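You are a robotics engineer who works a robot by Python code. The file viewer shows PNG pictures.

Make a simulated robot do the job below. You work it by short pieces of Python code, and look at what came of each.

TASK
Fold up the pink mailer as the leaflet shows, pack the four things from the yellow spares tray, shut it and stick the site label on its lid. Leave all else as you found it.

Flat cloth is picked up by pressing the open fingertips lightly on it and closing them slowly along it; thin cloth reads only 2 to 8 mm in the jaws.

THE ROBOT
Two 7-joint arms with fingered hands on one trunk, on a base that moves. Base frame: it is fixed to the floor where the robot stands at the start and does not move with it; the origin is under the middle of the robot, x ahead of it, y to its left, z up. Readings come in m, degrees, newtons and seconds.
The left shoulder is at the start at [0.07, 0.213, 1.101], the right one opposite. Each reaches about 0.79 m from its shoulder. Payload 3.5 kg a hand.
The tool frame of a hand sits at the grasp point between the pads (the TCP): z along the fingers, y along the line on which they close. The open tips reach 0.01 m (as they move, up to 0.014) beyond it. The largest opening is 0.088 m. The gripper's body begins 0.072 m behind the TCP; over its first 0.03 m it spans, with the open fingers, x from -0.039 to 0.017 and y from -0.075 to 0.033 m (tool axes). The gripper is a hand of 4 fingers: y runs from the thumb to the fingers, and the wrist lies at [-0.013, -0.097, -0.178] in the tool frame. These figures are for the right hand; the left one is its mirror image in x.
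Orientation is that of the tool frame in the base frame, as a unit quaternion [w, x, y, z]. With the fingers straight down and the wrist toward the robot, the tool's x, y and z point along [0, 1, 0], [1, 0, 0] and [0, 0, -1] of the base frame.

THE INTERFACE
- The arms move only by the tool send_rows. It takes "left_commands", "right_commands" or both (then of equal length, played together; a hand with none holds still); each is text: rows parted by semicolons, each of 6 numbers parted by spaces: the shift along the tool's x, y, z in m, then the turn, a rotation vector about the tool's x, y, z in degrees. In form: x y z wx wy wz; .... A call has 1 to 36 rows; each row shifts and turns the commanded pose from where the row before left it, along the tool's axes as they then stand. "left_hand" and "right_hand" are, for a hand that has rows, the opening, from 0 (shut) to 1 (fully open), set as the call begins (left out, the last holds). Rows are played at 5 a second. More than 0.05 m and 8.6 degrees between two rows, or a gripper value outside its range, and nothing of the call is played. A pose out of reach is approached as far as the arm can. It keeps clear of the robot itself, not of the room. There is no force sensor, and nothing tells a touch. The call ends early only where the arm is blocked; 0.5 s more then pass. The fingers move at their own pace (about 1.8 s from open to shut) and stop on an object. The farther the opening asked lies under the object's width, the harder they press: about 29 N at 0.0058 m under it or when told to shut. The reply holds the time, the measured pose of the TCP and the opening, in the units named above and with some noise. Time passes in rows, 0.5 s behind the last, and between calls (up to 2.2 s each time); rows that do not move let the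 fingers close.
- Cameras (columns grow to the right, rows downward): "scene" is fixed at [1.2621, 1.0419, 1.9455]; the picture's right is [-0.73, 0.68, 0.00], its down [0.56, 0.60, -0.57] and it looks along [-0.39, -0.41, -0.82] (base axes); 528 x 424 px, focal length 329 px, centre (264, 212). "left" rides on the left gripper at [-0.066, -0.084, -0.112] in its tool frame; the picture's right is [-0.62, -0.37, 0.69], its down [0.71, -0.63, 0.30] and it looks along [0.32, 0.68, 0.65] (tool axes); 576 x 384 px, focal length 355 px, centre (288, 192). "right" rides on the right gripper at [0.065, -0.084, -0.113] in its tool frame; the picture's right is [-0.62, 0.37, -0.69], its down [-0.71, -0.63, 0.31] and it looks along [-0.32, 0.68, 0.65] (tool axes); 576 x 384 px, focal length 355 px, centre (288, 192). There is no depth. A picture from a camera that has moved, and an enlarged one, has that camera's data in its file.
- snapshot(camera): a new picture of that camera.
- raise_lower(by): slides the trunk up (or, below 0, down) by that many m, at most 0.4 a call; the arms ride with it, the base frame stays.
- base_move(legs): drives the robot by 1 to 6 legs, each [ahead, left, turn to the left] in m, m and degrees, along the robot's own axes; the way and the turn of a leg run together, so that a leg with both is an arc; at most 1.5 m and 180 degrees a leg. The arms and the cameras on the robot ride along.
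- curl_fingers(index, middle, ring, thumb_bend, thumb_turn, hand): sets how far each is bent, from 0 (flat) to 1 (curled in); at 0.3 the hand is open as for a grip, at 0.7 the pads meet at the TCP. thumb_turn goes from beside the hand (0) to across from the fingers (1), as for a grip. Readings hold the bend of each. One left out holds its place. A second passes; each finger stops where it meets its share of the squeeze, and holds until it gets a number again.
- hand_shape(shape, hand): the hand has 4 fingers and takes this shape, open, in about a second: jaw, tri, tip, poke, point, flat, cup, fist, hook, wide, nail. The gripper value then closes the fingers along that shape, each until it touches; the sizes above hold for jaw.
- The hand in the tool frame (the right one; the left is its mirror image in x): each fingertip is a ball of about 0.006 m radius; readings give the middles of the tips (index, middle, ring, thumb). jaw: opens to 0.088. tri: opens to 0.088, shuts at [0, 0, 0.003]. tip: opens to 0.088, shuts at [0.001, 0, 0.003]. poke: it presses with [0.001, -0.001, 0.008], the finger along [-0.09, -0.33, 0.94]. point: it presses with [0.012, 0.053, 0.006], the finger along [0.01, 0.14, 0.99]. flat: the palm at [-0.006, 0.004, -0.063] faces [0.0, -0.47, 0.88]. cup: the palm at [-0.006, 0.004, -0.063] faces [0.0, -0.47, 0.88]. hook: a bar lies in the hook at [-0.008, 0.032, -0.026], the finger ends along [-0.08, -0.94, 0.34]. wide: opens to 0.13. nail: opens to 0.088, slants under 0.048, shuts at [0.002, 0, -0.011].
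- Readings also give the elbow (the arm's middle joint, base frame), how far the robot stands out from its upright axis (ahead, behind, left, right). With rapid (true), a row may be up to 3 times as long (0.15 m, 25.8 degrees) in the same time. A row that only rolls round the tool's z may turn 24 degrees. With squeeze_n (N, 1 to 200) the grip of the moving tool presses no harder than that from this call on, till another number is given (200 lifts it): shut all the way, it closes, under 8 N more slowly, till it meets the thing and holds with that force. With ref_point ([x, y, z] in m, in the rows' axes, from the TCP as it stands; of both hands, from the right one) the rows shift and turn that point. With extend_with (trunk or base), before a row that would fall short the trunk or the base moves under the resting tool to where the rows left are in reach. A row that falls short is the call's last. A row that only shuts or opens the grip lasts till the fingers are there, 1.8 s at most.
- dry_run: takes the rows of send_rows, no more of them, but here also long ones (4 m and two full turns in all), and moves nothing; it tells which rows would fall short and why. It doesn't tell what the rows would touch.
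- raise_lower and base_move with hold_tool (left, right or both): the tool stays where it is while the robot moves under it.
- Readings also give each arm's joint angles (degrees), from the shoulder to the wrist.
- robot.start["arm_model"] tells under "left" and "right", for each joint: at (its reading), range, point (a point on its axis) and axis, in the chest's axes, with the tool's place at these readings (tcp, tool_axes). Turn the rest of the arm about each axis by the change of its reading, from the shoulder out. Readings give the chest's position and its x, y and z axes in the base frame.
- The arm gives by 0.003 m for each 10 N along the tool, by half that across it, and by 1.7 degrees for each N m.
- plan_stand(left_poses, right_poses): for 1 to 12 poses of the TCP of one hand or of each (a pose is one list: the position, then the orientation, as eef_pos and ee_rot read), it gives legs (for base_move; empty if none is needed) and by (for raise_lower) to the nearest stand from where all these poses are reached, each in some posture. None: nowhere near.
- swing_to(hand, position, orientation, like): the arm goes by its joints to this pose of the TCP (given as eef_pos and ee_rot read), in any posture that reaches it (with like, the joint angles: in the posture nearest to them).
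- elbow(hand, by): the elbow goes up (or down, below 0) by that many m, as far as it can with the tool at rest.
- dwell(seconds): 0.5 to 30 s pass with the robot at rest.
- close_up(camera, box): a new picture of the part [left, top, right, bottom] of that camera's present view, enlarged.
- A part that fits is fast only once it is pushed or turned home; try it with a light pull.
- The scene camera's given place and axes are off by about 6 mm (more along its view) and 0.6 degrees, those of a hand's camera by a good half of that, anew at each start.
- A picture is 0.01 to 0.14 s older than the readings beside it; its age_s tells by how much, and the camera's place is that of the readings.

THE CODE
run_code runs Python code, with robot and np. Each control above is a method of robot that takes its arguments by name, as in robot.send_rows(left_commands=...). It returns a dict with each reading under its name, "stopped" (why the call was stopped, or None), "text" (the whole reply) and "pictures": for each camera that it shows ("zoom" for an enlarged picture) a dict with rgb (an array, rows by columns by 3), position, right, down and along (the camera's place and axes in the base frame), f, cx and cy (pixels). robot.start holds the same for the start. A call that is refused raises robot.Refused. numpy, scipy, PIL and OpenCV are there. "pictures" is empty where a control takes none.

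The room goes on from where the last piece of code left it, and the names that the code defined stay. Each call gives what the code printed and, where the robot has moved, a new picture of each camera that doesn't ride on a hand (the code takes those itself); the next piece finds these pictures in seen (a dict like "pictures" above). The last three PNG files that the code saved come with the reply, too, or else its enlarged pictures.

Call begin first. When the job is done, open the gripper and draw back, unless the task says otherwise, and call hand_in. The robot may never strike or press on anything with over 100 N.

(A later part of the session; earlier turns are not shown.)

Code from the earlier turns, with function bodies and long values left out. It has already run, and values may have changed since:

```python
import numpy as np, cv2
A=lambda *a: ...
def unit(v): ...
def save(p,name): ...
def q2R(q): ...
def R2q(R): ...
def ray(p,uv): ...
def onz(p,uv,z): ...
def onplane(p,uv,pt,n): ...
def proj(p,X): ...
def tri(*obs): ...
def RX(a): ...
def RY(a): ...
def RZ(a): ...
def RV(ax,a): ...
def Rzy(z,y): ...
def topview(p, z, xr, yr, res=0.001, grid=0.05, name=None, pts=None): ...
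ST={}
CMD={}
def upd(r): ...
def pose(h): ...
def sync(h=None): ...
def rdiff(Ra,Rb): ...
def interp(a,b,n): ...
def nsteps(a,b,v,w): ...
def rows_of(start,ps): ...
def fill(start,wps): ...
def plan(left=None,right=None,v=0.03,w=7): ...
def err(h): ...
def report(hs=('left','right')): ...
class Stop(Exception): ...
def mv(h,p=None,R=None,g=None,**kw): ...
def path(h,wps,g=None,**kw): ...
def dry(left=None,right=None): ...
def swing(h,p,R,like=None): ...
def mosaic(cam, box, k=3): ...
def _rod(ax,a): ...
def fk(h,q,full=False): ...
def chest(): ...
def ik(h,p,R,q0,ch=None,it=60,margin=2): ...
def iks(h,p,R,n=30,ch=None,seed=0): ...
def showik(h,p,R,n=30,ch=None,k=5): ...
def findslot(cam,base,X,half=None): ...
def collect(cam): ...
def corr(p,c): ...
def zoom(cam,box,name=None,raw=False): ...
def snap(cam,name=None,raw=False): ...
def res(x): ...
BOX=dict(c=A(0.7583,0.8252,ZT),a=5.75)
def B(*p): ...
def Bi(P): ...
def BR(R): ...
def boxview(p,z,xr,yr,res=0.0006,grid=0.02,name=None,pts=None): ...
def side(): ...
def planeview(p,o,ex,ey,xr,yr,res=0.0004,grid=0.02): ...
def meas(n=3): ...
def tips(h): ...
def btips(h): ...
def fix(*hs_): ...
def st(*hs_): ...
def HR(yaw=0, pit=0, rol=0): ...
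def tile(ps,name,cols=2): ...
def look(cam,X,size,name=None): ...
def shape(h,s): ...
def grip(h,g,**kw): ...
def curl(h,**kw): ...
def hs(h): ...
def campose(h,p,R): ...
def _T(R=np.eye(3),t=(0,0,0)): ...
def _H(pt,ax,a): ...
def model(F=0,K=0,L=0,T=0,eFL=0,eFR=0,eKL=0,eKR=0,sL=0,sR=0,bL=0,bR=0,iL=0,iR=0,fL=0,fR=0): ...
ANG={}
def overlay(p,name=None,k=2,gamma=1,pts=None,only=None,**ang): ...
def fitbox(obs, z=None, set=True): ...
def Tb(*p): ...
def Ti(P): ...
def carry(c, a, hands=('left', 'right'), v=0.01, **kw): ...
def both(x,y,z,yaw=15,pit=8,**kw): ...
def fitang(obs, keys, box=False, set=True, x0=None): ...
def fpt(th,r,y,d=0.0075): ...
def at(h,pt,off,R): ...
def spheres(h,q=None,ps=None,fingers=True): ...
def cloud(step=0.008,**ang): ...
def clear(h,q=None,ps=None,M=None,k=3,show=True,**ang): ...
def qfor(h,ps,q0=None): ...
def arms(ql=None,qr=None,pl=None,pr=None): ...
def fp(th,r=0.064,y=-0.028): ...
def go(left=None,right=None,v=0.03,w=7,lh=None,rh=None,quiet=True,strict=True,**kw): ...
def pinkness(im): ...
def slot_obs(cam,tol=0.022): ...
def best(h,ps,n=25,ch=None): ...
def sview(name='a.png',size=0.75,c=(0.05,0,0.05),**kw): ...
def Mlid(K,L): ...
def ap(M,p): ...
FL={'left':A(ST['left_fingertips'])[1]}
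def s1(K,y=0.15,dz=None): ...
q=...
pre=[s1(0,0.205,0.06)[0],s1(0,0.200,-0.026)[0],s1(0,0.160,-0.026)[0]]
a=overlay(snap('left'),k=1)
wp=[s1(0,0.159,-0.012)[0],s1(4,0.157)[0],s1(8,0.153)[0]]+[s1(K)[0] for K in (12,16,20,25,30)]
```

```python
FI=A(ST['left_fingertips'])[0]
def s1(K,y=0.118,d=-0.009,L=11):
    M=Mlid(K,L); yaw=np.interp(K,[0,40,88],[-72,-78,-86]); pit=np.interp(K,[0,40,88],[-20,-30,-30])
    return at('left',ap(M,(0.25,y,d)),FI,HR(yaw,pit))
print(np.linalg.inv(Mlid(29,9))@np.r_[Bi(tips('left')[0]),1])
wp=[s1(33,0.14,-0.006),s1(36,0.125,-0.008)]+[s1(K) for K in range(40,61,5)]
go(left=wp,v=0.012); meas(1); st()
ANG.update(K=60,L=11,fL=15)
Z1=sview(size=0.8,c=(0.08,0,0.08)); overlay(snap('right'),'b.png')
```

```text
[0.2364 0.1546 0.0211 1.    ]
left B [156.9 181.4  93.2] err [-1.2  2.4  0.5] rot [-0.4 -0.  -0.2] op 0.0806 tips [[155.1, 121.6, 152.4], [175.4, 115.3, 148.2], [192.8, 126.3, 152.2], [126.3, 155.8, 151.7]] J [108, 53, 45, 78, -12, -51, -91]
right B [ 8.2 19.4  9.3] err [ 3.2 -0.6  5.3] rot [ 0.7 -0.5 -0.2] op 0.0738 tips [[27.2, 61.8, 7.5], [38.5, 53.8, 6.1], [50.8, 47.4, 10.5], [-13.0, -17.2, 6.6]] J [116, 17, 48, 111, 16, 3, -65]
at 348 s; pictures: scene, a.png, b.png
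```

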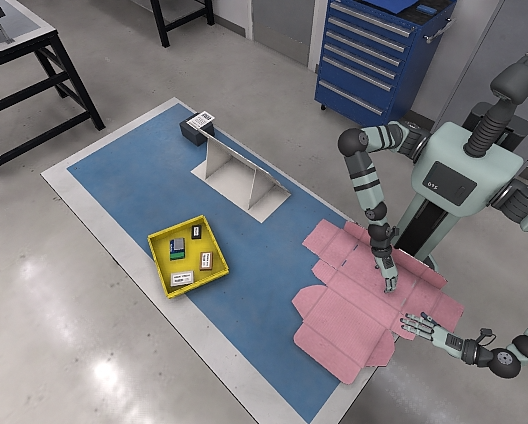

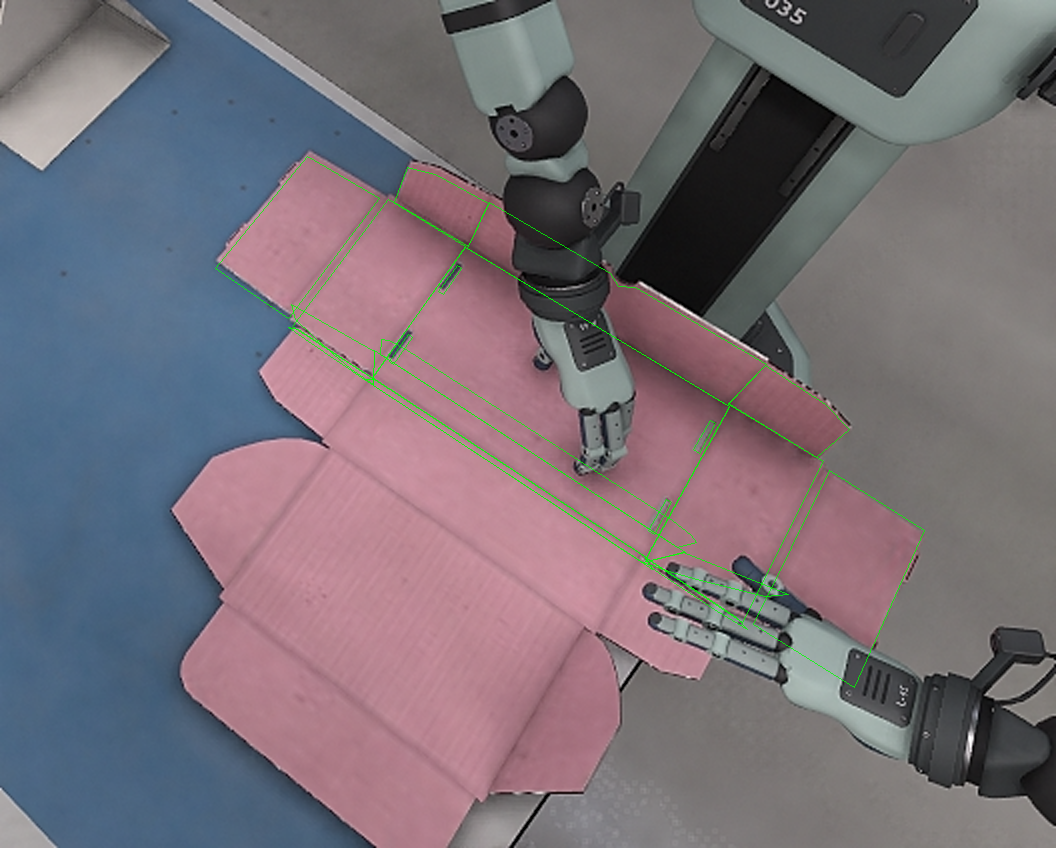

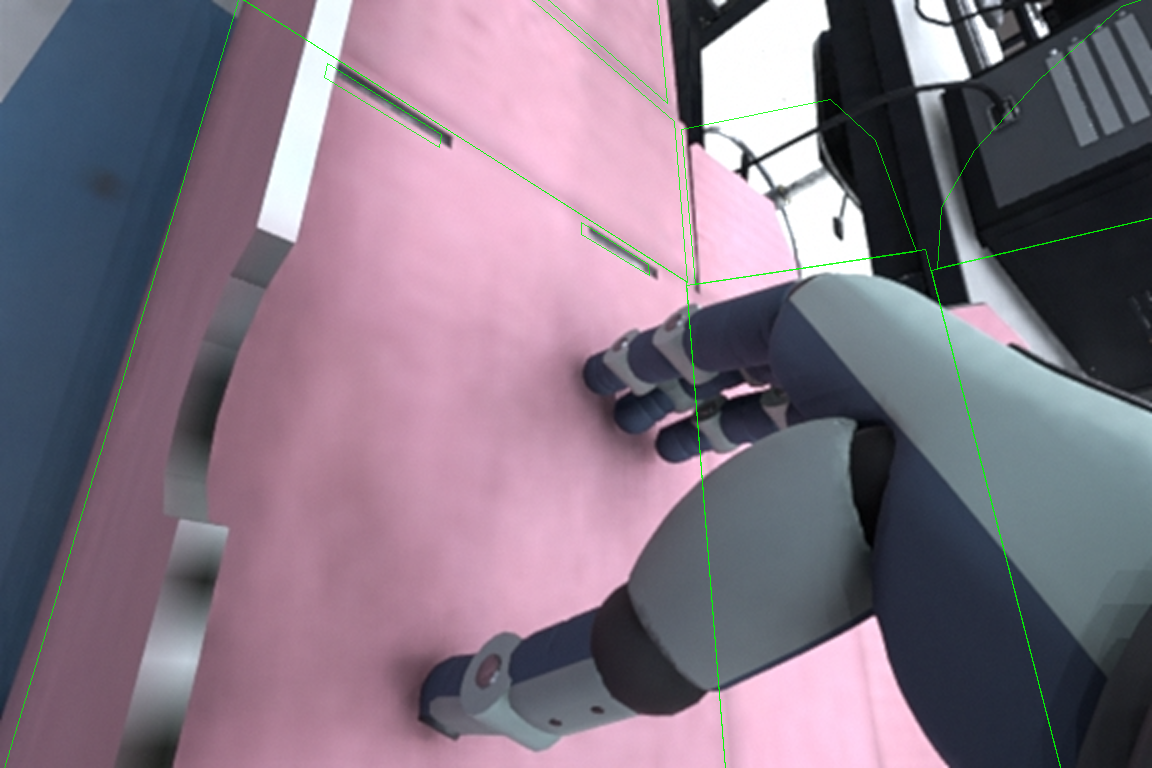

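```python
fitbox(slot_obs('scene'))
def O(p,L,k=2): return [(p,(u/k,v/k),n,i) for u,v,n,i in L]
fitang(O(Z1,[(172,510,'fR',5),(213,456,'fR',4),(221,601,'L',1),(482,799,'L',2),(585,791,'fL',5),(620,725,'fL',4),(260,372,'eKR',2),(697,679,'eKL',2)]),['K','L','fL'],x0=[5,0,20])
Z1=sview(size=0.8,c=(0.14,0,0.02))
```

```text
box [0.6304 0.9533 8.5199] res mm [-0.3  0.1 -0.4 -0.3  0.4  0.4  0.3  0. ]
{'K': 3.3, 'L': -2.7, 'fL': 50.4} [] res [ 0.4  1.5  0.8  2.4  0.5 -3.1  1.7  1.4 -1.2  1.3  1.  -1.1 -0.1  0.5  1.4  0.1]
at 348 s; pictures: a.png
```

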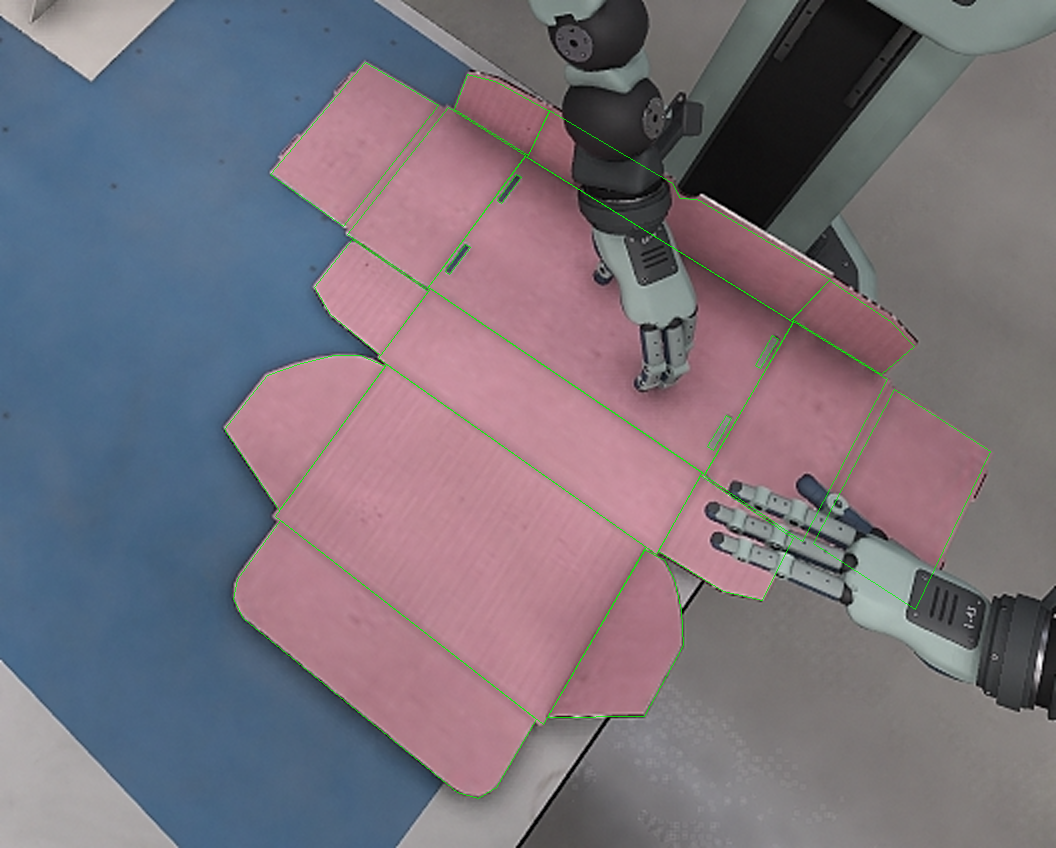

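```python
Rf=HR(-74,-22)
def lf(x,y,z,R=Rf): return at('left',(x,y,z),FL['left'],R)
wp=[lf(0.20,0.21,0.14),lf(0.245,0.205,0.08),lf(0.245,0.20,0.008)]
q=None
for ps in wp+[lf(0.245,0.088,0.007)]:
    q=qfor('left',ps,q); print(np.round(q),end=' '); clear('left',q,ps)
go(left=wp,v=0.02); fix('left'); st('left')
go(left=[lf(0.245,0.135,0.007),lf(0.245,0.088,0.008)],v=0.008); meas(1); st()
Z1=sview(size=0.6,c=(0.16,0.05,0.02),K=6,L=0); snap('left','b.png')
```

```text
[115.  55.  37.  69.  -6. -57. -93.] left [('thenar', 'iL', 146), ('palm', 'fL', 162), ('palm', 'iL', 169)]
[ 92.  45.  50.  45. -13. -65. -91.] left [('palm', 'fL', 119), ('cam', 'iL', 128), ('palm', 'eKL', 134)]
[ 77.  38.  59.  31. -15. -68. -94.] left [('cam', 'iL', 84), ('palm', 'eKL', 97), ('palm', 'fL', 110)]
[ 85.  34.  50.  49. -16. -48. -89.] left [('palm', 'fL', 11), ('cam', 'iL', 30), ('palm', 'L', 42)]
left B [214.  271.6 -40.2] err [-0.9  0.6 -0.1] rot [-0.1 -0.2 -0.4] op 0.0806 tips [[221.5, 204.4, 10.0], [242.3, 201.3, 4.5], [258.4, 213.8, 9.7], [188.9, 234.4, 14.7]] J [78, 40, 57, 33, -17, -67, -93]
left B [213.1 161.2 -40.6] err [-1.7  2.2 -0.5] rot [ 0.1 -0.1 -0.3] op 0.0807 tips [[221.2, 94.1, 8.5], [242.5, 90.8, 5.3], [257.7, 103.3, 9.1], [188.1, 123.8, 14.1]] J [86, 35, 49, 51, -16, -47, -90]
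right B [ 8.6 21.1 10.2] err [ 2.5 -0.7  6.2] rot [ 0.8 -0.6  0.2] op 0.0734 tips [[26.7, 64.0, 8.5], [38.2, 55.6, 7.5], [50.6, 50.1, 11.5], [-12.1, -15.7, 7.5]] J [116, 17, 48, 111, 15, 3, -66]
at 357 s; pictures: scene, a.png, b.png
```

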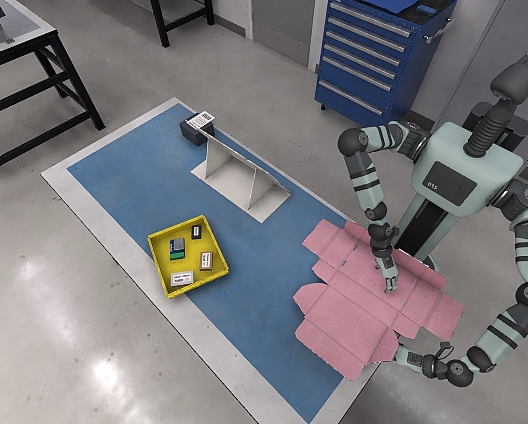

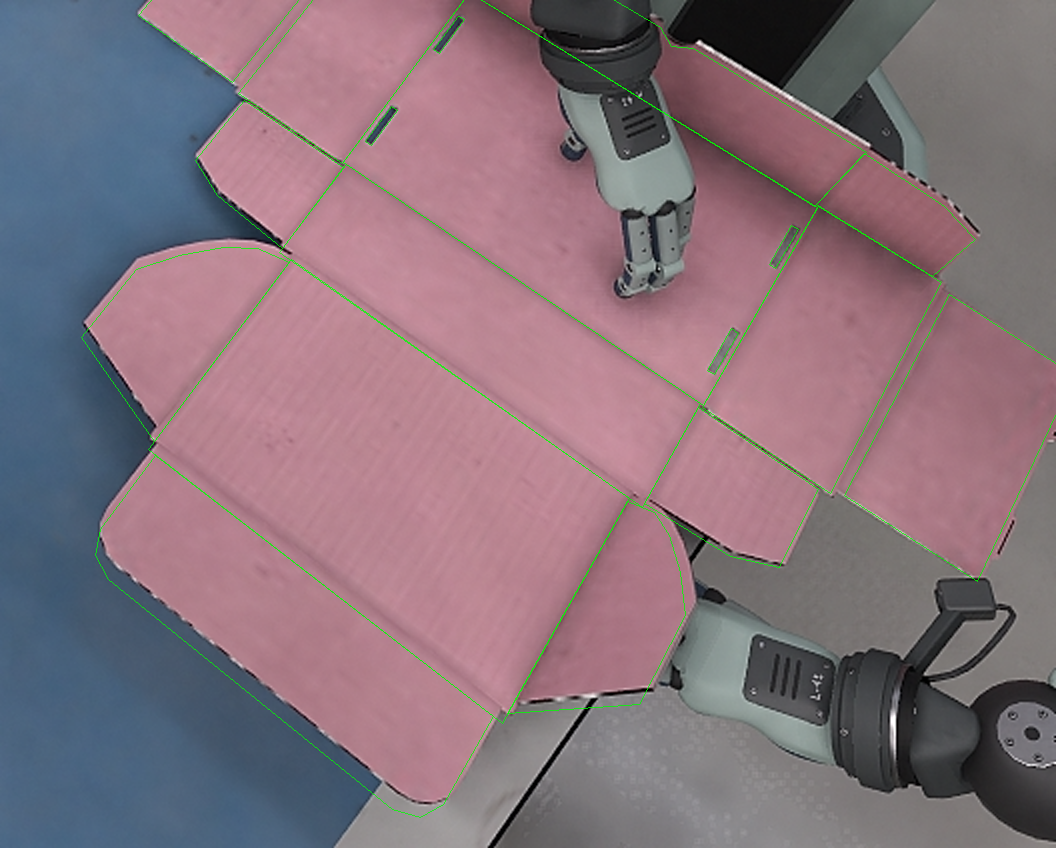

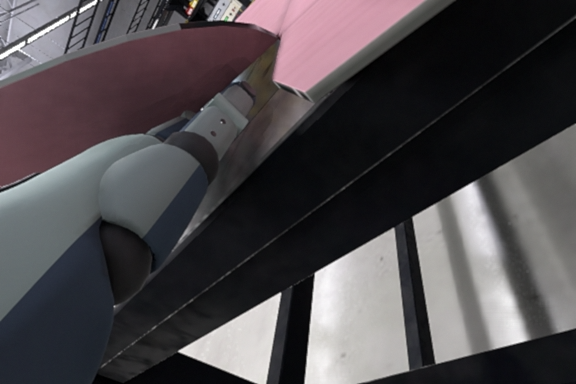

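```python
def s1(K,y=0.08,d=-0.014,L=None,r=0.235):
    L=np.interp(K,[5,28],[0,10]) if L is None else L
    M=Mlid(K,L); yaw=np.interp(K,[0,40,88],[-74,-80,-88]); pit=np.interp(K,[0,40,88],[-22,-30,-30])
    return at('left',ap(M,(r,y,d)),FI,HR(yaw,pit))
print(np.linalg.inv(Mlid(9,0))@np.r_[Bi(tips('left')[0]),1])
go(left=[s1(12,0.09,r=0.228),s1(16,0.085,r=0.232),s1(20),s1(24),s1(28)],v=0.012)
curl('left',thumb_turn=1.0,thumb_bend=0.6); hs('left')
go(left=[s1(K) for K in range(32,57,4)],v=0.012); meas(1); st(); hs('left')
ANG.update(K=56,L=10)
Z1=sview(size=0.7,c=(0.08,0,0.08)); overlay(snap('right'),'b.png')
```

```text
[ 0.2207  0.0941 -0.0138  1.    ]
left fingers 0.0619 [0.01, 0.02, 0.0, 0.81, 0.27] [[-8.3, 80.1, -19.4], [8.1, 86.2, -11.9], [27.3, 81.4, -20.7], [-60.3, 26.0, -39.4]]
left B [168.6 142.8  68.9] err [-1.3  1.8 -1.4] rot [ 0.   0.2 -0.1] op 0.0754 tips [[166.9, 82.2, 125.8], [185.5, 75.6, 122.2], [203.5, 86.5, 127.4], [109.8, 142.4, 88.5]] J [103, 45, 46, 72, -18, -50, -88]
right B [ 9.  22.  10.5] err [2.9 0.2 6.5] rot [ 0.8 -0.5  0.3] op 0.0718 tips [[27.0, 64.9, 8.8], [38.5, 57.3, 9.5], [51.0, 51.0, 11.7], [-12.3, -13.9, 8.1]] J [116, 17, 48, 111, 16, 3, -66]
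left fingers 0.0754 [0.01, 0.03, 0.0, 0.8, 0.3] [[-9.5, 80.3, -19.4], [8.1, 86.2, -11.9], [27.3, 81.4, -20.7], [-58.4, 3.6, -20.3]]
at 365 s; pictures: scene, a.png, b.png
```

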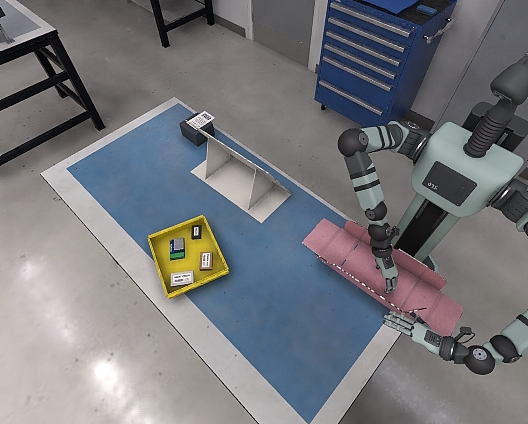

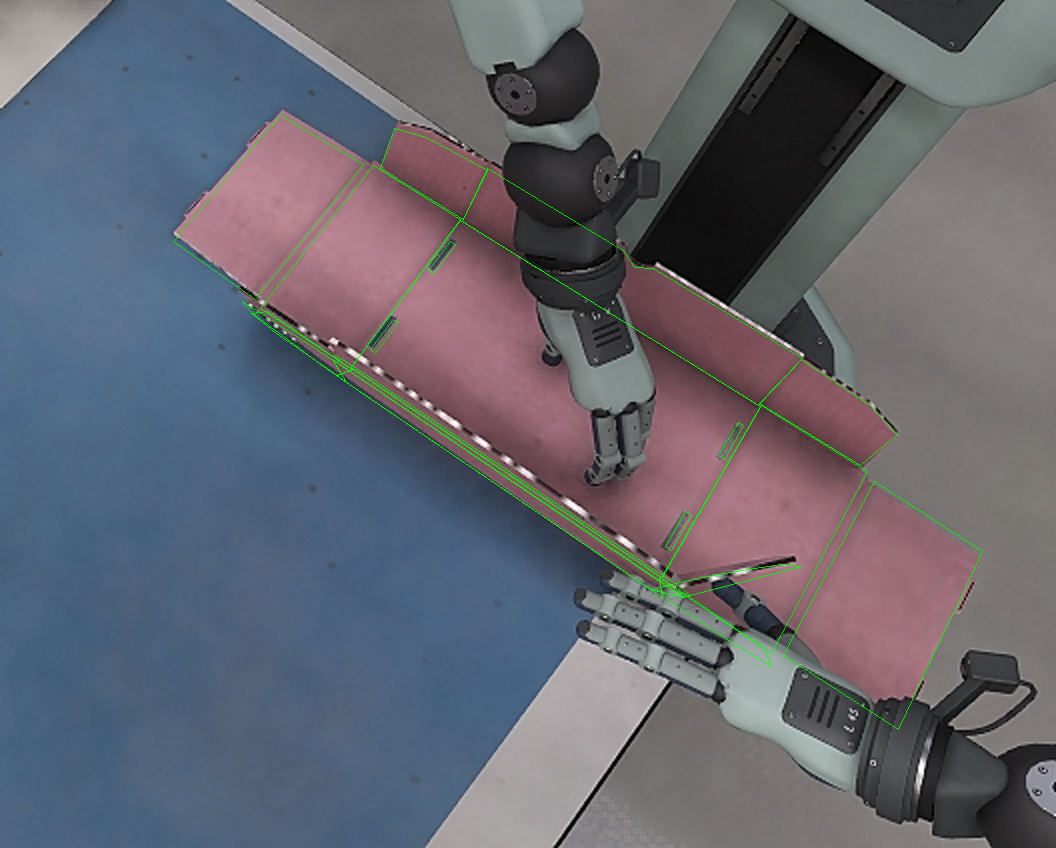

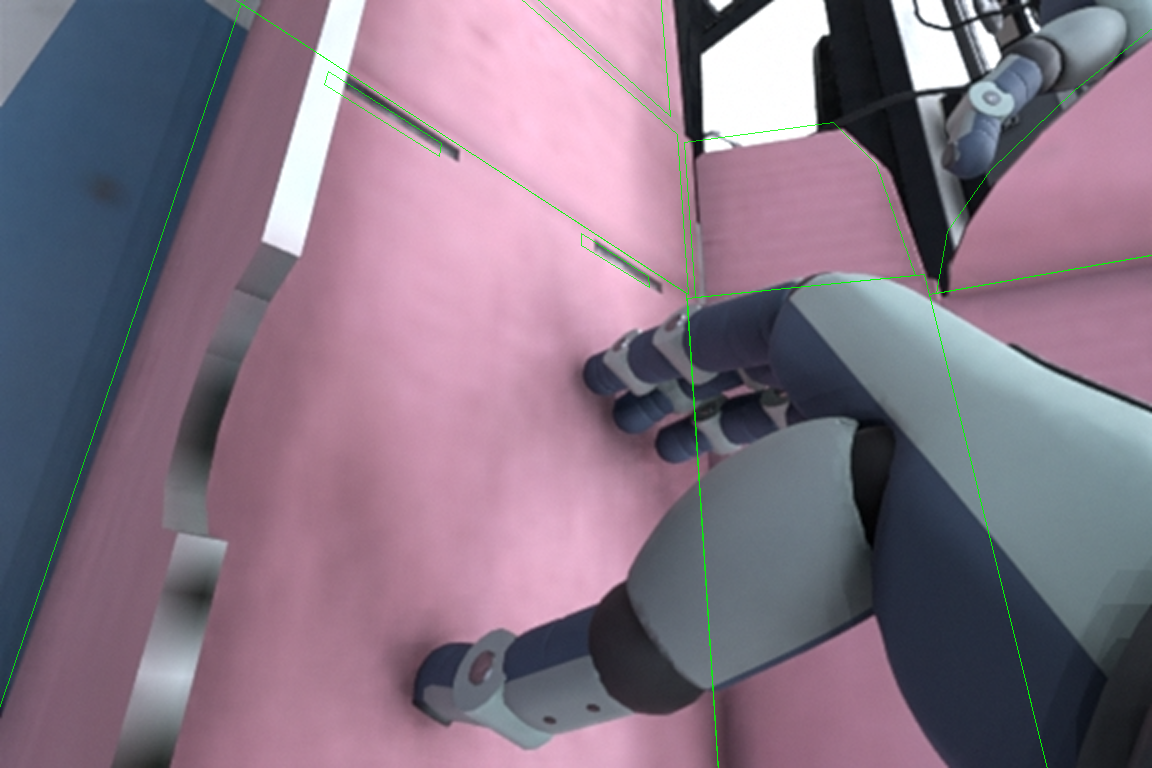

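```python
curl('left',thumb_turn=1.0); hs('left'); meas(1); hs('left')
curl('left',thumb_turn=1.0,thumb_bend=0.7); meas(1); hs('left'); st()
snap('right','b.png')
```

```text
left fingers 0.0754 [0.01, 0.03, 0.0, 0.78, 0.27] [[-9.3, 80.0, -20.2], [8.1, 86.2, -11.9], [27.3, 81.4, -20.7], [-53.1, 0.9, -14.6]]
left fingers 0.0754 [0.01, 0.03, 0.0, 0.83, 0.27] [[-9.3, 80.0, -20.2], [8.1, 86.2, -11.9], [27.3, 81.4, -20.7], [-53.5, 1.2, -16.1]]
left fingers 0.0821 [0.01, 0.03, 0.0, 0.77, 0.27] [[-9.3, 80.0, -20.2], [8.1, 86.2, -11.9], [27.3, 81.4, -20.7], [-56.3, -5.0, -14.8]]
left B [168.4 142.6  69. ] err [-1.5  1.7 -1.3] rot [ 0.   0.1 -0. ] op 0.0821 tips [[166.7, 82.7, 126.4], [185.2, 75.4, 122.3], [203.1, 86.4, 127.5], [111.0, 147.1, 79.4]] J [103, 45, 46, 72, -18, -50, -88]
right B [ 8.  21.7  9.6] err [ 1.9 -0.1  5.6] rot [ 0.7 -0.6 -0. ] op 0.0732 tips [[26.2, 64.5, 7.8], [38.5, 58.1, 7.4], [50.1, 50.5, 10.8], [-12.6, -14.4, 7.2]] J [116, 17, 48, 111, 16, 3, -65]
at 369 s; pictures: scene, b.png
```

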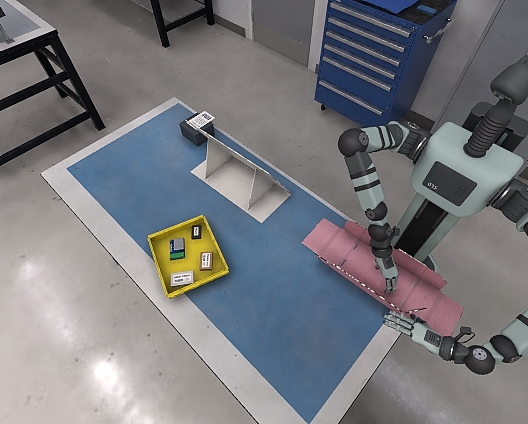

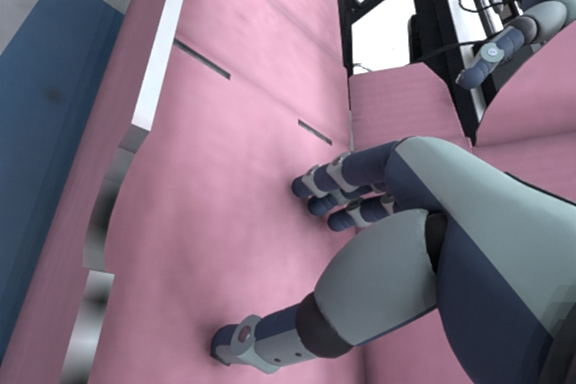

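```python
lib16=r'''
def arc(h,pt,ax,angs,start=None,turn=1.0):
    # poses of the hand turned about a line of the box's frame
    p0,R0_=start or CMD[h]; c=B(pt); a=RZ(BOX['a'])@unit(ax)
    return [(c+RV(a,t)@(p0-c),RV(a,t*turn)@R0_) for t in angs]
'''
open('lib.py','a').write(lib16); exec(lib16)
wp=arc('left',(0.079,0,0),(0,-1,0),range(4,33,4))
q=qfor('left',wp[-1]); print(q); clear('left',q,wp[-1],K=88,L=12); clear('right',K=88,L=14); arms(q,None,wp[-1],None)
dry(left=wp)
go(left=wp,v=0.012); meas(1); st()
ANG.update(K=87,L=12)
fitbox(slot_obs('scene')+slot_obs('right'),set=False)
Z1=sview(size=0.7,c=(0.04,0,0.1)); overlay(snap('right'),'b.png')
```

```text
[ 121.0598   57.1703   29.8683  103.6862  -22.4679  -25.6924 -121.1007]
left [('palm', 'fL', 26), ('palm', 'L', 31), ('thenar', 'eKL', 50)]
right [('cam', 'F', 30), ('palm', 'L', 31), ('palm', 'K', 32)]
arms 131 ('palm', 'palm')
every row is in reach
left fingertips at the last pose, as now bent (base frame): [[0.702, 1.047, 0.996], [0.721, 1.043, 1.003], [0.731, 1.054, 1.016], [0.671, 1.108, 0.927]]
left B [116.2 141.3 105.9] err [-2.6  0.4 -1.9] rot [ 0.   0.1 -0.2] op 0.0821 tips [[84.2, 81.5, 153.8], [102.0, 74.2, 160.1], [114.5, 85.1, 174.0], [62.1, 146.0, 84.4]] J [122, 58, 30, 105, -22, -25, -122]
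right B [ 8.2 21.6  9.7] err [ 2.  -0.2  5.7] rot [ 1.  -0.5  0.1] op 0.0732 tips [[26.3, 64.4, 8.1], [38.6, 58.1, 7.6], [50.3, 50.5, 11.0], [-12.3, -14.5, 7.1]] J [116, 17, 48, 111, 16, 3, -66]
box [0.6324 0.9525 8.5199] res mm [-0.  0.]
at 379 s; pictures: scene, a.png, b.png
```

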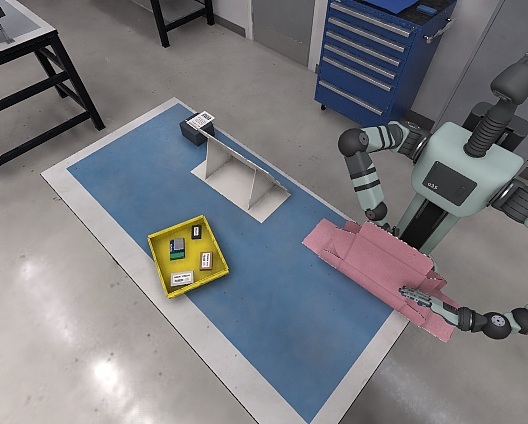

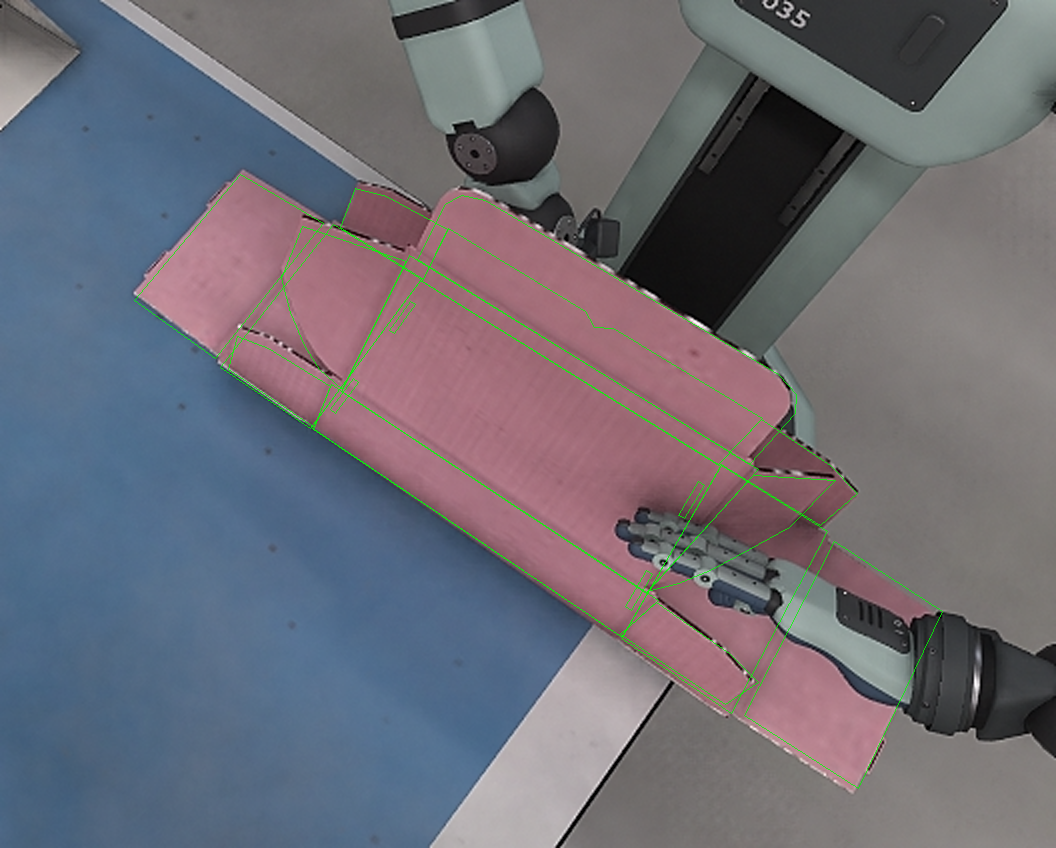

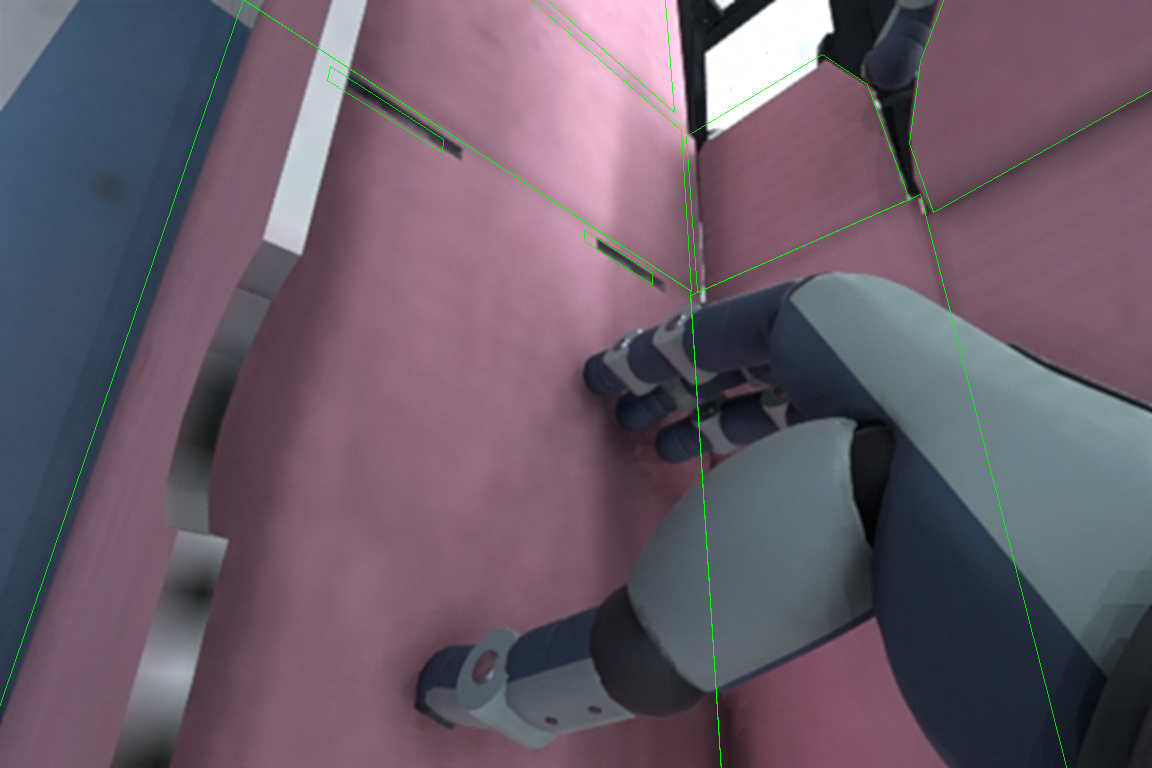

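```python
wp=arc('left',(0.079,0,0),(0,-1,0),range(-4,-45,-4),turn=0.7)
go(left=wp,v=0.012); 
go(left=[(CMD['left'][0]+RZ(BOX['a'])@A(0.01,0.09,0),None)],v=0.02); meas(1); st()
ANG.update(K=57,L=0)
for x,y,yaw,pit in [(-0.03,-0.05,90,-35),(-0.03,-0.07,85,-30),(-0.035,-0.03,85,-40),(-0.02,-0.05,80,-40),(-0.03,-0.05,75,-35),(-0.02,-0.08,80,-35)]:
    ps=(B(x,y,0.008),HR(yaw,pit)); q=qfor('right',ps); print((x,y,yaw,pit),np.round(q),end=' '); clear('right',q,ps,K=120,L=17,T=3,k=4)
Z1=sview(size=0.7,c=(0.08,0,0.08)); overlay(snap('right'),'b.png')
```

```text
left B [189.  232.7  50.7] err [-3.5  1.8  0.8] rot [ 0.2 -0.  -0.2] op 0.0827 tips [[185.0, 172.9, 107.1], [204.5, 165.5, 104.3], [222.3, 176.3, 109.9], [130.1, 237.7, 59.3]] J [92, 46, 51, 52, -26, -67, -86]
right B [ 8.1 21.8  9.4] err [2.  0.  5.4] rot [ 0.7 -0.4 -0. ] op 0.0715 tips [[26.3, 64.6, 7.6], [38.6, 58.2, 7.1], [50.3, 50.6, 10.5], [-13.9, -15.9, 7.2]] J [116, 17, 48, 111, 16, 3, -65]
(-0.03, -0.05, 90, -35) [ 100.   43.   40.  103.  -19.  -37. -107.] right [('J7', 'fR', -9), ('flange', 'fR', -3), ('cam', 'eFR', -2), ('J6', 'fR', 12)]
(-0.03, -0.07, 85, -30) [ 105.   46.   37.  108.  -14.  -31. -107.] right [('J7', 'fR', -8), ('flange', 'fR', -3), ('cam', 'eFR', 9), ('palm', 'L', 14)]
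(-0.035, -0.03, 85, -40) [  95.   43.   41.  107.  -25.  -30. -107.] right [('cam', 'eFR', -7), ('J7', 'eFR', 4), ('flange', 'eFR', 8), ('J7', 'fR', 9)]
(-0.02, -0.05, 80, -40) [  96.   46.   41.  106.  -26.  -28. -106.] right [('cam', 'eFR', -10), ('J7', 'eFR', 8), ('J7', 'fR', 9), ('flange', 'fR', 11)]
(-0.03, -0.05, 75, -35) [ 101.   48.   38.  114.  -21.  -18. -107.] right [('J7', 'eFR', -9), ('flange', 'eFR', -5), ('cam', 'eFR', 9), ('J6', 'eFR', 10)]
(-0.02, -0.08, 80, -35) [ 101.   49.   38.  107.  -20.  -30. -107.] right [('cam', 'eFR', 7), ('flange', 'fR', 8), ('J7', 'fR', 9), ('palm', 'L', 10)]
at 387 s; pictures: scene, a.png, b.png
```

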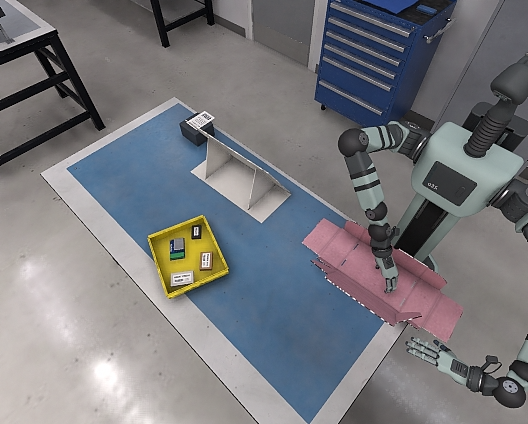

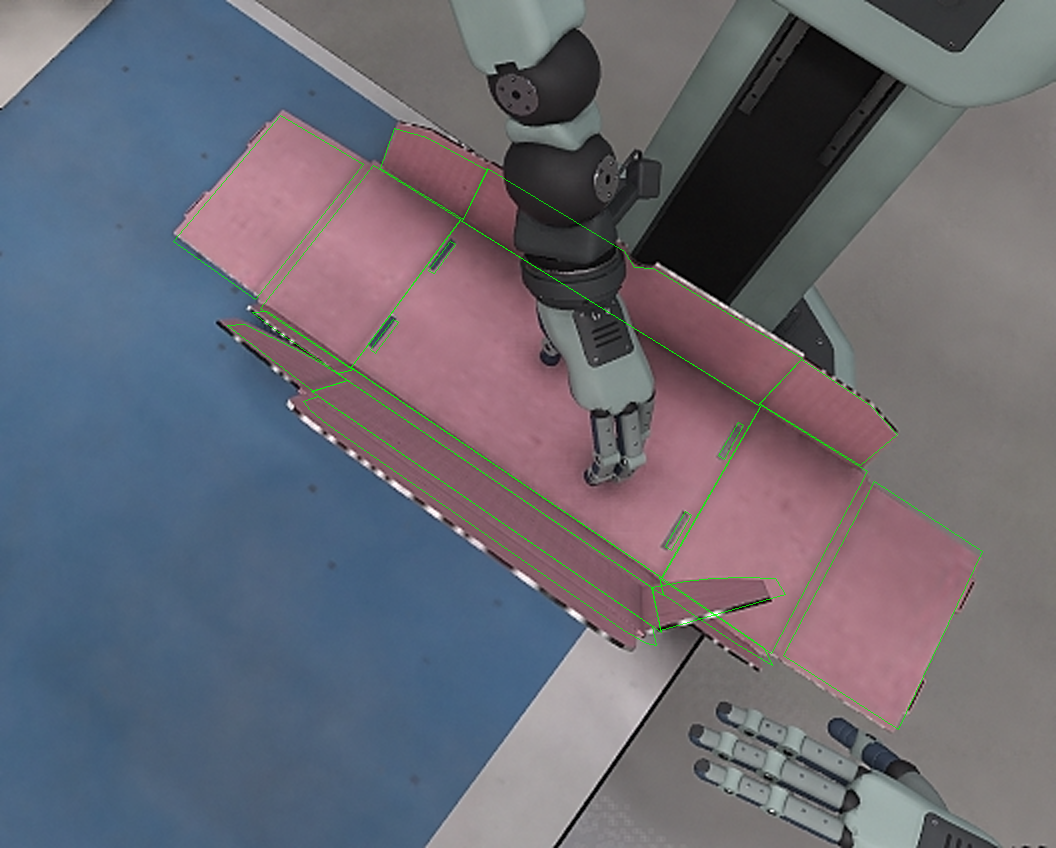

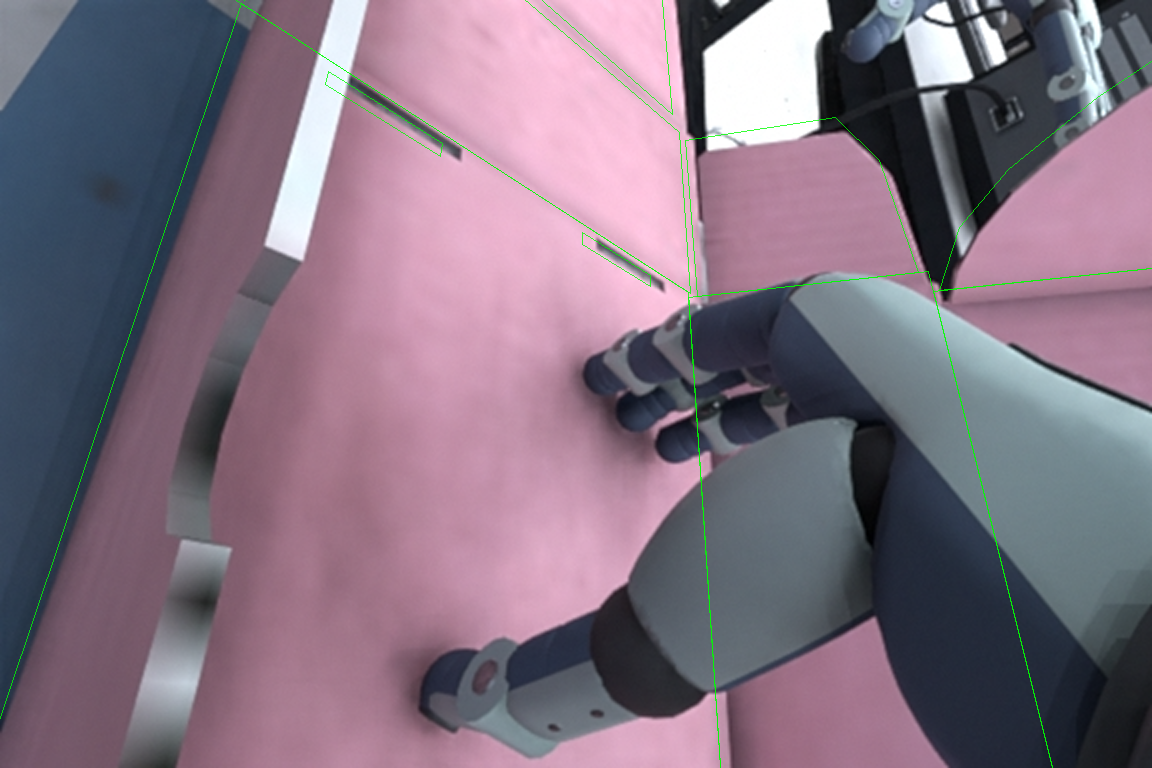

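```python
ANG.update(K=55,L=-1)
go(right=[(CMD['right'][0]+A(0,0,0.03),None)],left=[(CMD['left'][0]+A(0,0.04,0.07),None)])
shape('left','jaw'); grip('left',1.0); curl('left',index=0,middle=0,ring=0,thumb_bend=1.0); meas(2); hs('left')
FI=A(ST['left_fingertips'])[0]
hp=(B(-0.022,-0.085,0.03),HR(84,-37))
wp=[(B(-0.005,-0.06,0.05),HR(84,-10)),(B(-0.015,-0.10,0.04),HR(84,-30)),hp]
q=None
for ps in wp: q=qfor('right',ps,q); print(np.round(q),end=' '); clear('right',q,ps)
def s2(K,y=0.07,d=-0.010,L=None,r=0.29):
    L=np.interp(K,[55,83],[0,16]) if L is None else L
    return at('left',ap(Mlid(K,L),(r,y,d)),FI,HR(np.interp(K,[55,100],[-84,-90]),-40))
q=None
for K in (45,60,80,100,120):
    ps=s2(K); q=qfor('left',ps,q); print(K,np.round(q),end=' '); clear('left',q,ps,K=K,L=np.interp(K,[55,83],[0,16]))
dry(right=wp,left=[s2(48,0.2),s2(48),s2(80)])
```

```text
left fingers 0.0388 [0.0, 0.0, 0.0, 1.0, 0.67] [[-10.8, 80.5, -19.5], [9.2, 88.8, -15.6], [27.2, 81.6, -20.0], [-9.3, 28.7, -27.0]]
[121.  35.  41. 110.   5. -25. -95.] right [('cam', 'eFR', 55), ('thenar', 'F', 55), ('thenar', 'eFR', 59)]
[ 110.   51.   39.  107.  -10.  -37. -105.] right [('cam', 'eFR', 31), ('thenar', 'eFR', 40), ('palm', 'eFR', 48)]
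[ 102.   51.   41.  106.  -17.  -37. -107.] right [('cam', 'eFR', 15), ('flange', 'eFR', 29), ('J7', 'eFR', 31)]
45 [ 79.  24.  76.  22. -17. -77. -87.] left [('palm', 'fL', 20), ('palm', 'L', 22), ('palm', 'T', 33)]
60 [ 94.  40.  56.  57. -31. -58. -75.] left [('palm', 'fL', 19), ('palm', 'L', 22), ('palm', 'T', 33)]
80 [115.  52.  38.  91. -28. -46. -82.] left [('palm', 'fL', 21), ('palm', 'L', 23), ('palm', 'T', 34)]
100 [126.  58.  28. 109. -24. -41. -91.] left [('palm', 'fL', 22), ('palm', 'L', 23), ('palm', 'T', 35)]
120 [ 131.   64.   17.  123.  -19.  -35. -103.] left [('palm', 'fL', 21), ('palm', 'L', 23), ('thenar', 'fL', 27)]
left hand would fall short: row 1 (row 1: the arm is stretched; short by 0.015 m and 3.0 degrees; another posture of the arm reaches the last pose; with extend_with the robot looks for a place from which the rows are in reach)
left fingertips at the last pose, as now bent (base frame): [[0.71, 1.038, 1.053], [0.731, 1.032, 1.054], [0.747, 1.043, 1.053], [0.702, 1.081, 1.023]]
right fingertips at the last pose, as now bent (base frame): [[0.616, 0.904, 0.898], [0.63, 0.904, 0.898], [0.644, 0.903, 0.901], [0.625, 0.829, 0.843]]
at 394 s; pictures: scene
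```

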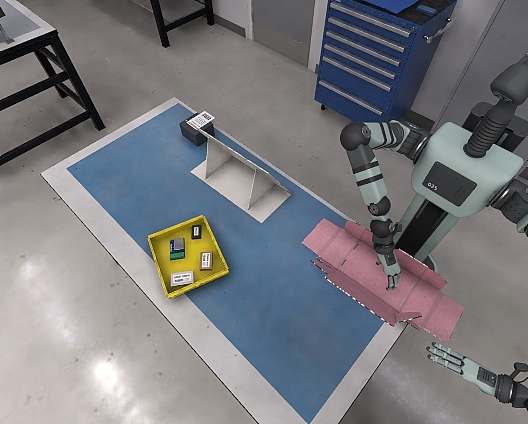

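```python
def s2(K,y=0.07,d=-0.010,L=None,r=None):
    L=np.interp(K,[55,83],[0,15]) if L is None else L
    r=np.interp(K,[55,85],[0.25,0.285]) if r is None else r
    return at('left',ap(Mlid(K,L),(r,y,d)),FI,HR(np.interp(K,[55,100],[-76,-90]),np.interp(K,[55,100],[-33,-40])))
dry(left=[s2(49,0.19),s2(49),s2(80),s2(120)])
grip('right',0.0,squeeze_n=8)
go(right=wp,v=0.02); fix('right'); clear('right')
mv('right',B(-0.022,-0.085,0.001),v=0.006); meas(1); clear('right')
go(left=[s2(49,0.19),s2(49)],v=0.015); meas(1); st()
fitbox(slot_obs('scene'),set=False)
Z1=sview(size=0.7,c=(0.05,0,0.08)); overlay(snap('right'),'b.png')
```

```text
every row is in reach
left fingertips at the last pose, as now bent (base frame): [[0.576, 1.018, 1.008], [0.596, 1.011, 1.009], [0.613, 1.022, 1.008], [0.569, 1.062, 0.979]]
right [('cam', 'eFR', 18), ('flange', 'eFR', 28), ('J7', 'eFR', 31)]
right [('cam', 'eFR', 17), ('flange', 'eFR', 19), ('J7', 'eFR', 21)]
left B [194.1 130.6  62.1] err [-1.7  2.8 -0.3] rot [-0.  -0.2 -0.2] op 0.0435 tips [[198.3, 73.2, 125.1], [217.6, 68.7, 125.5], [234.0, 81.2, 123.5], [190.2, 117.3, 87.5]] J [95, 43, 52, 68, -18, -44, -87]
right B [-21.  -86.5   9.4] err [ 1.  -1.5  8.4] rot [ 1.  -0.3  0.3] op 0.0001 tips [[-26.8, -81.4, 7.9], [-11.4, -83.8, 7.1], [1.4, -89.9, 9.0], [-21.0, -85.1, 8.3]] J [96, 50, 43, 103, -19, -38, -109]
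box [0.6312 0.9519 7.446 ] res mm [-0.3  0.1 -0.2 -0.3  0.5  0.2]
at 407 s; pictures: scene, a.png, b.png
```

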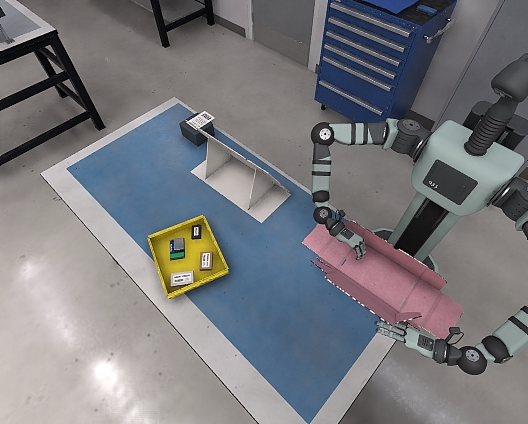

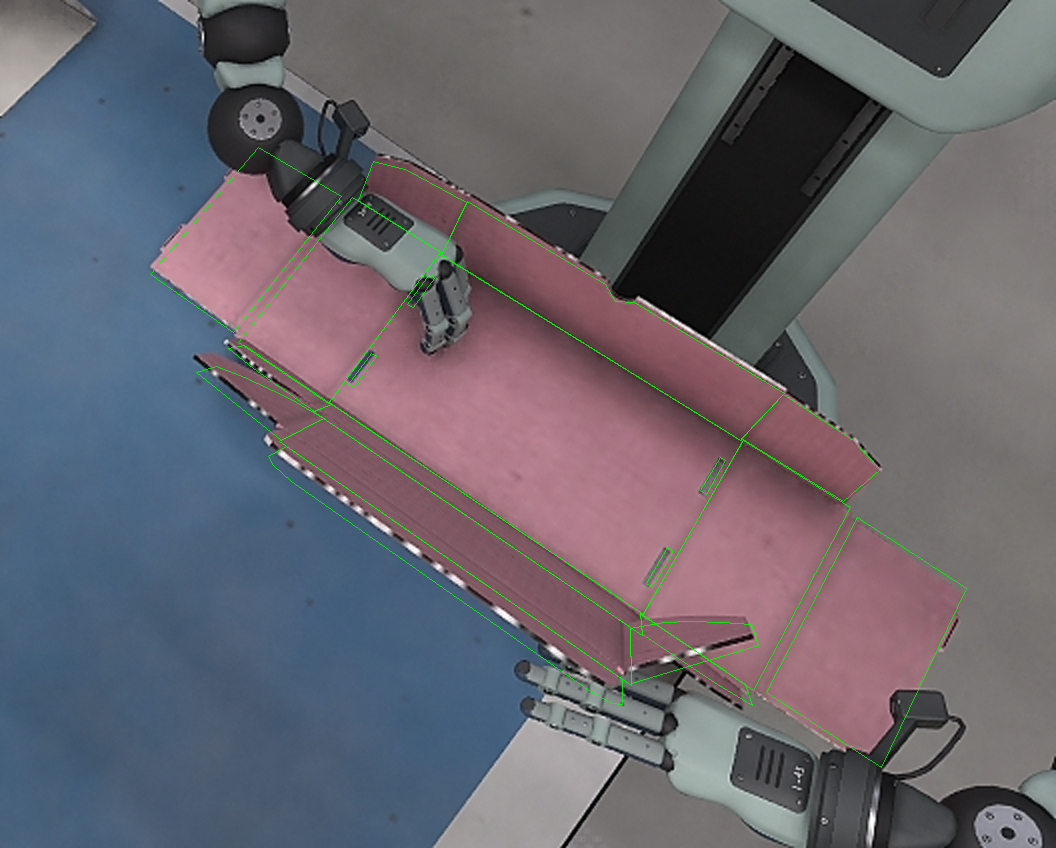

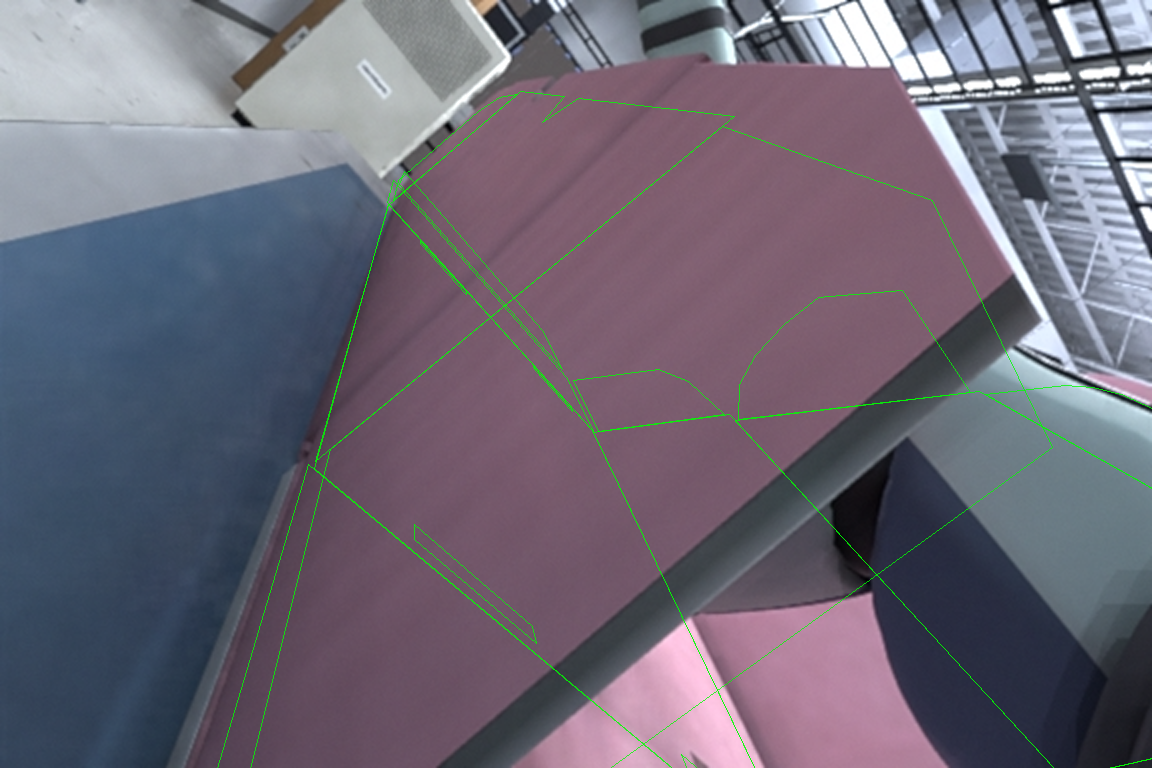

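```python
fitbox(slot_obs('scene'))
go(left=[s2(K) for K in range(52,103,5)],v=0.012); meas(1); st()
ANG.update(K=102,L=15)
Z1=sview(size=0.7,c=(0.02,0,0.1)); overlay(snap('left'),'b.png')
```

```text
box [0.6312 0.9519 7.4707] res mm [-0.3  0.1 -0.3 -0.2  0.5  0.2]
left B [ 23.3 121.2 128.3] err [-1.7  2.1 -0.7] rot [ 0.2 -0.1 -0.1] op 0.0647 tips [[12.6, 72.9, 195.4], [31.3, 63.4, 198.9], [50.3, 71.3, 196.0], [20.5, 120.1, 131.2]] J [116, 63, 42, 108, -12, -43, -98]
right B [-20.8 -85.4   9.1] err [ 0.1 -1.5  8.1] rot [ 0.8 -0.3  0.2] op 0.0001 tips [[-26.7, -80.5, 7.6], [-11.4, -82.6, 6.8], [1.6, -88.4, 8.7], [-20.9, -84.0, 8.0]] J [96, 50, 43, 102, -19, -38, -109]
at 412 s; pictures: scene, a.png, b.png
```

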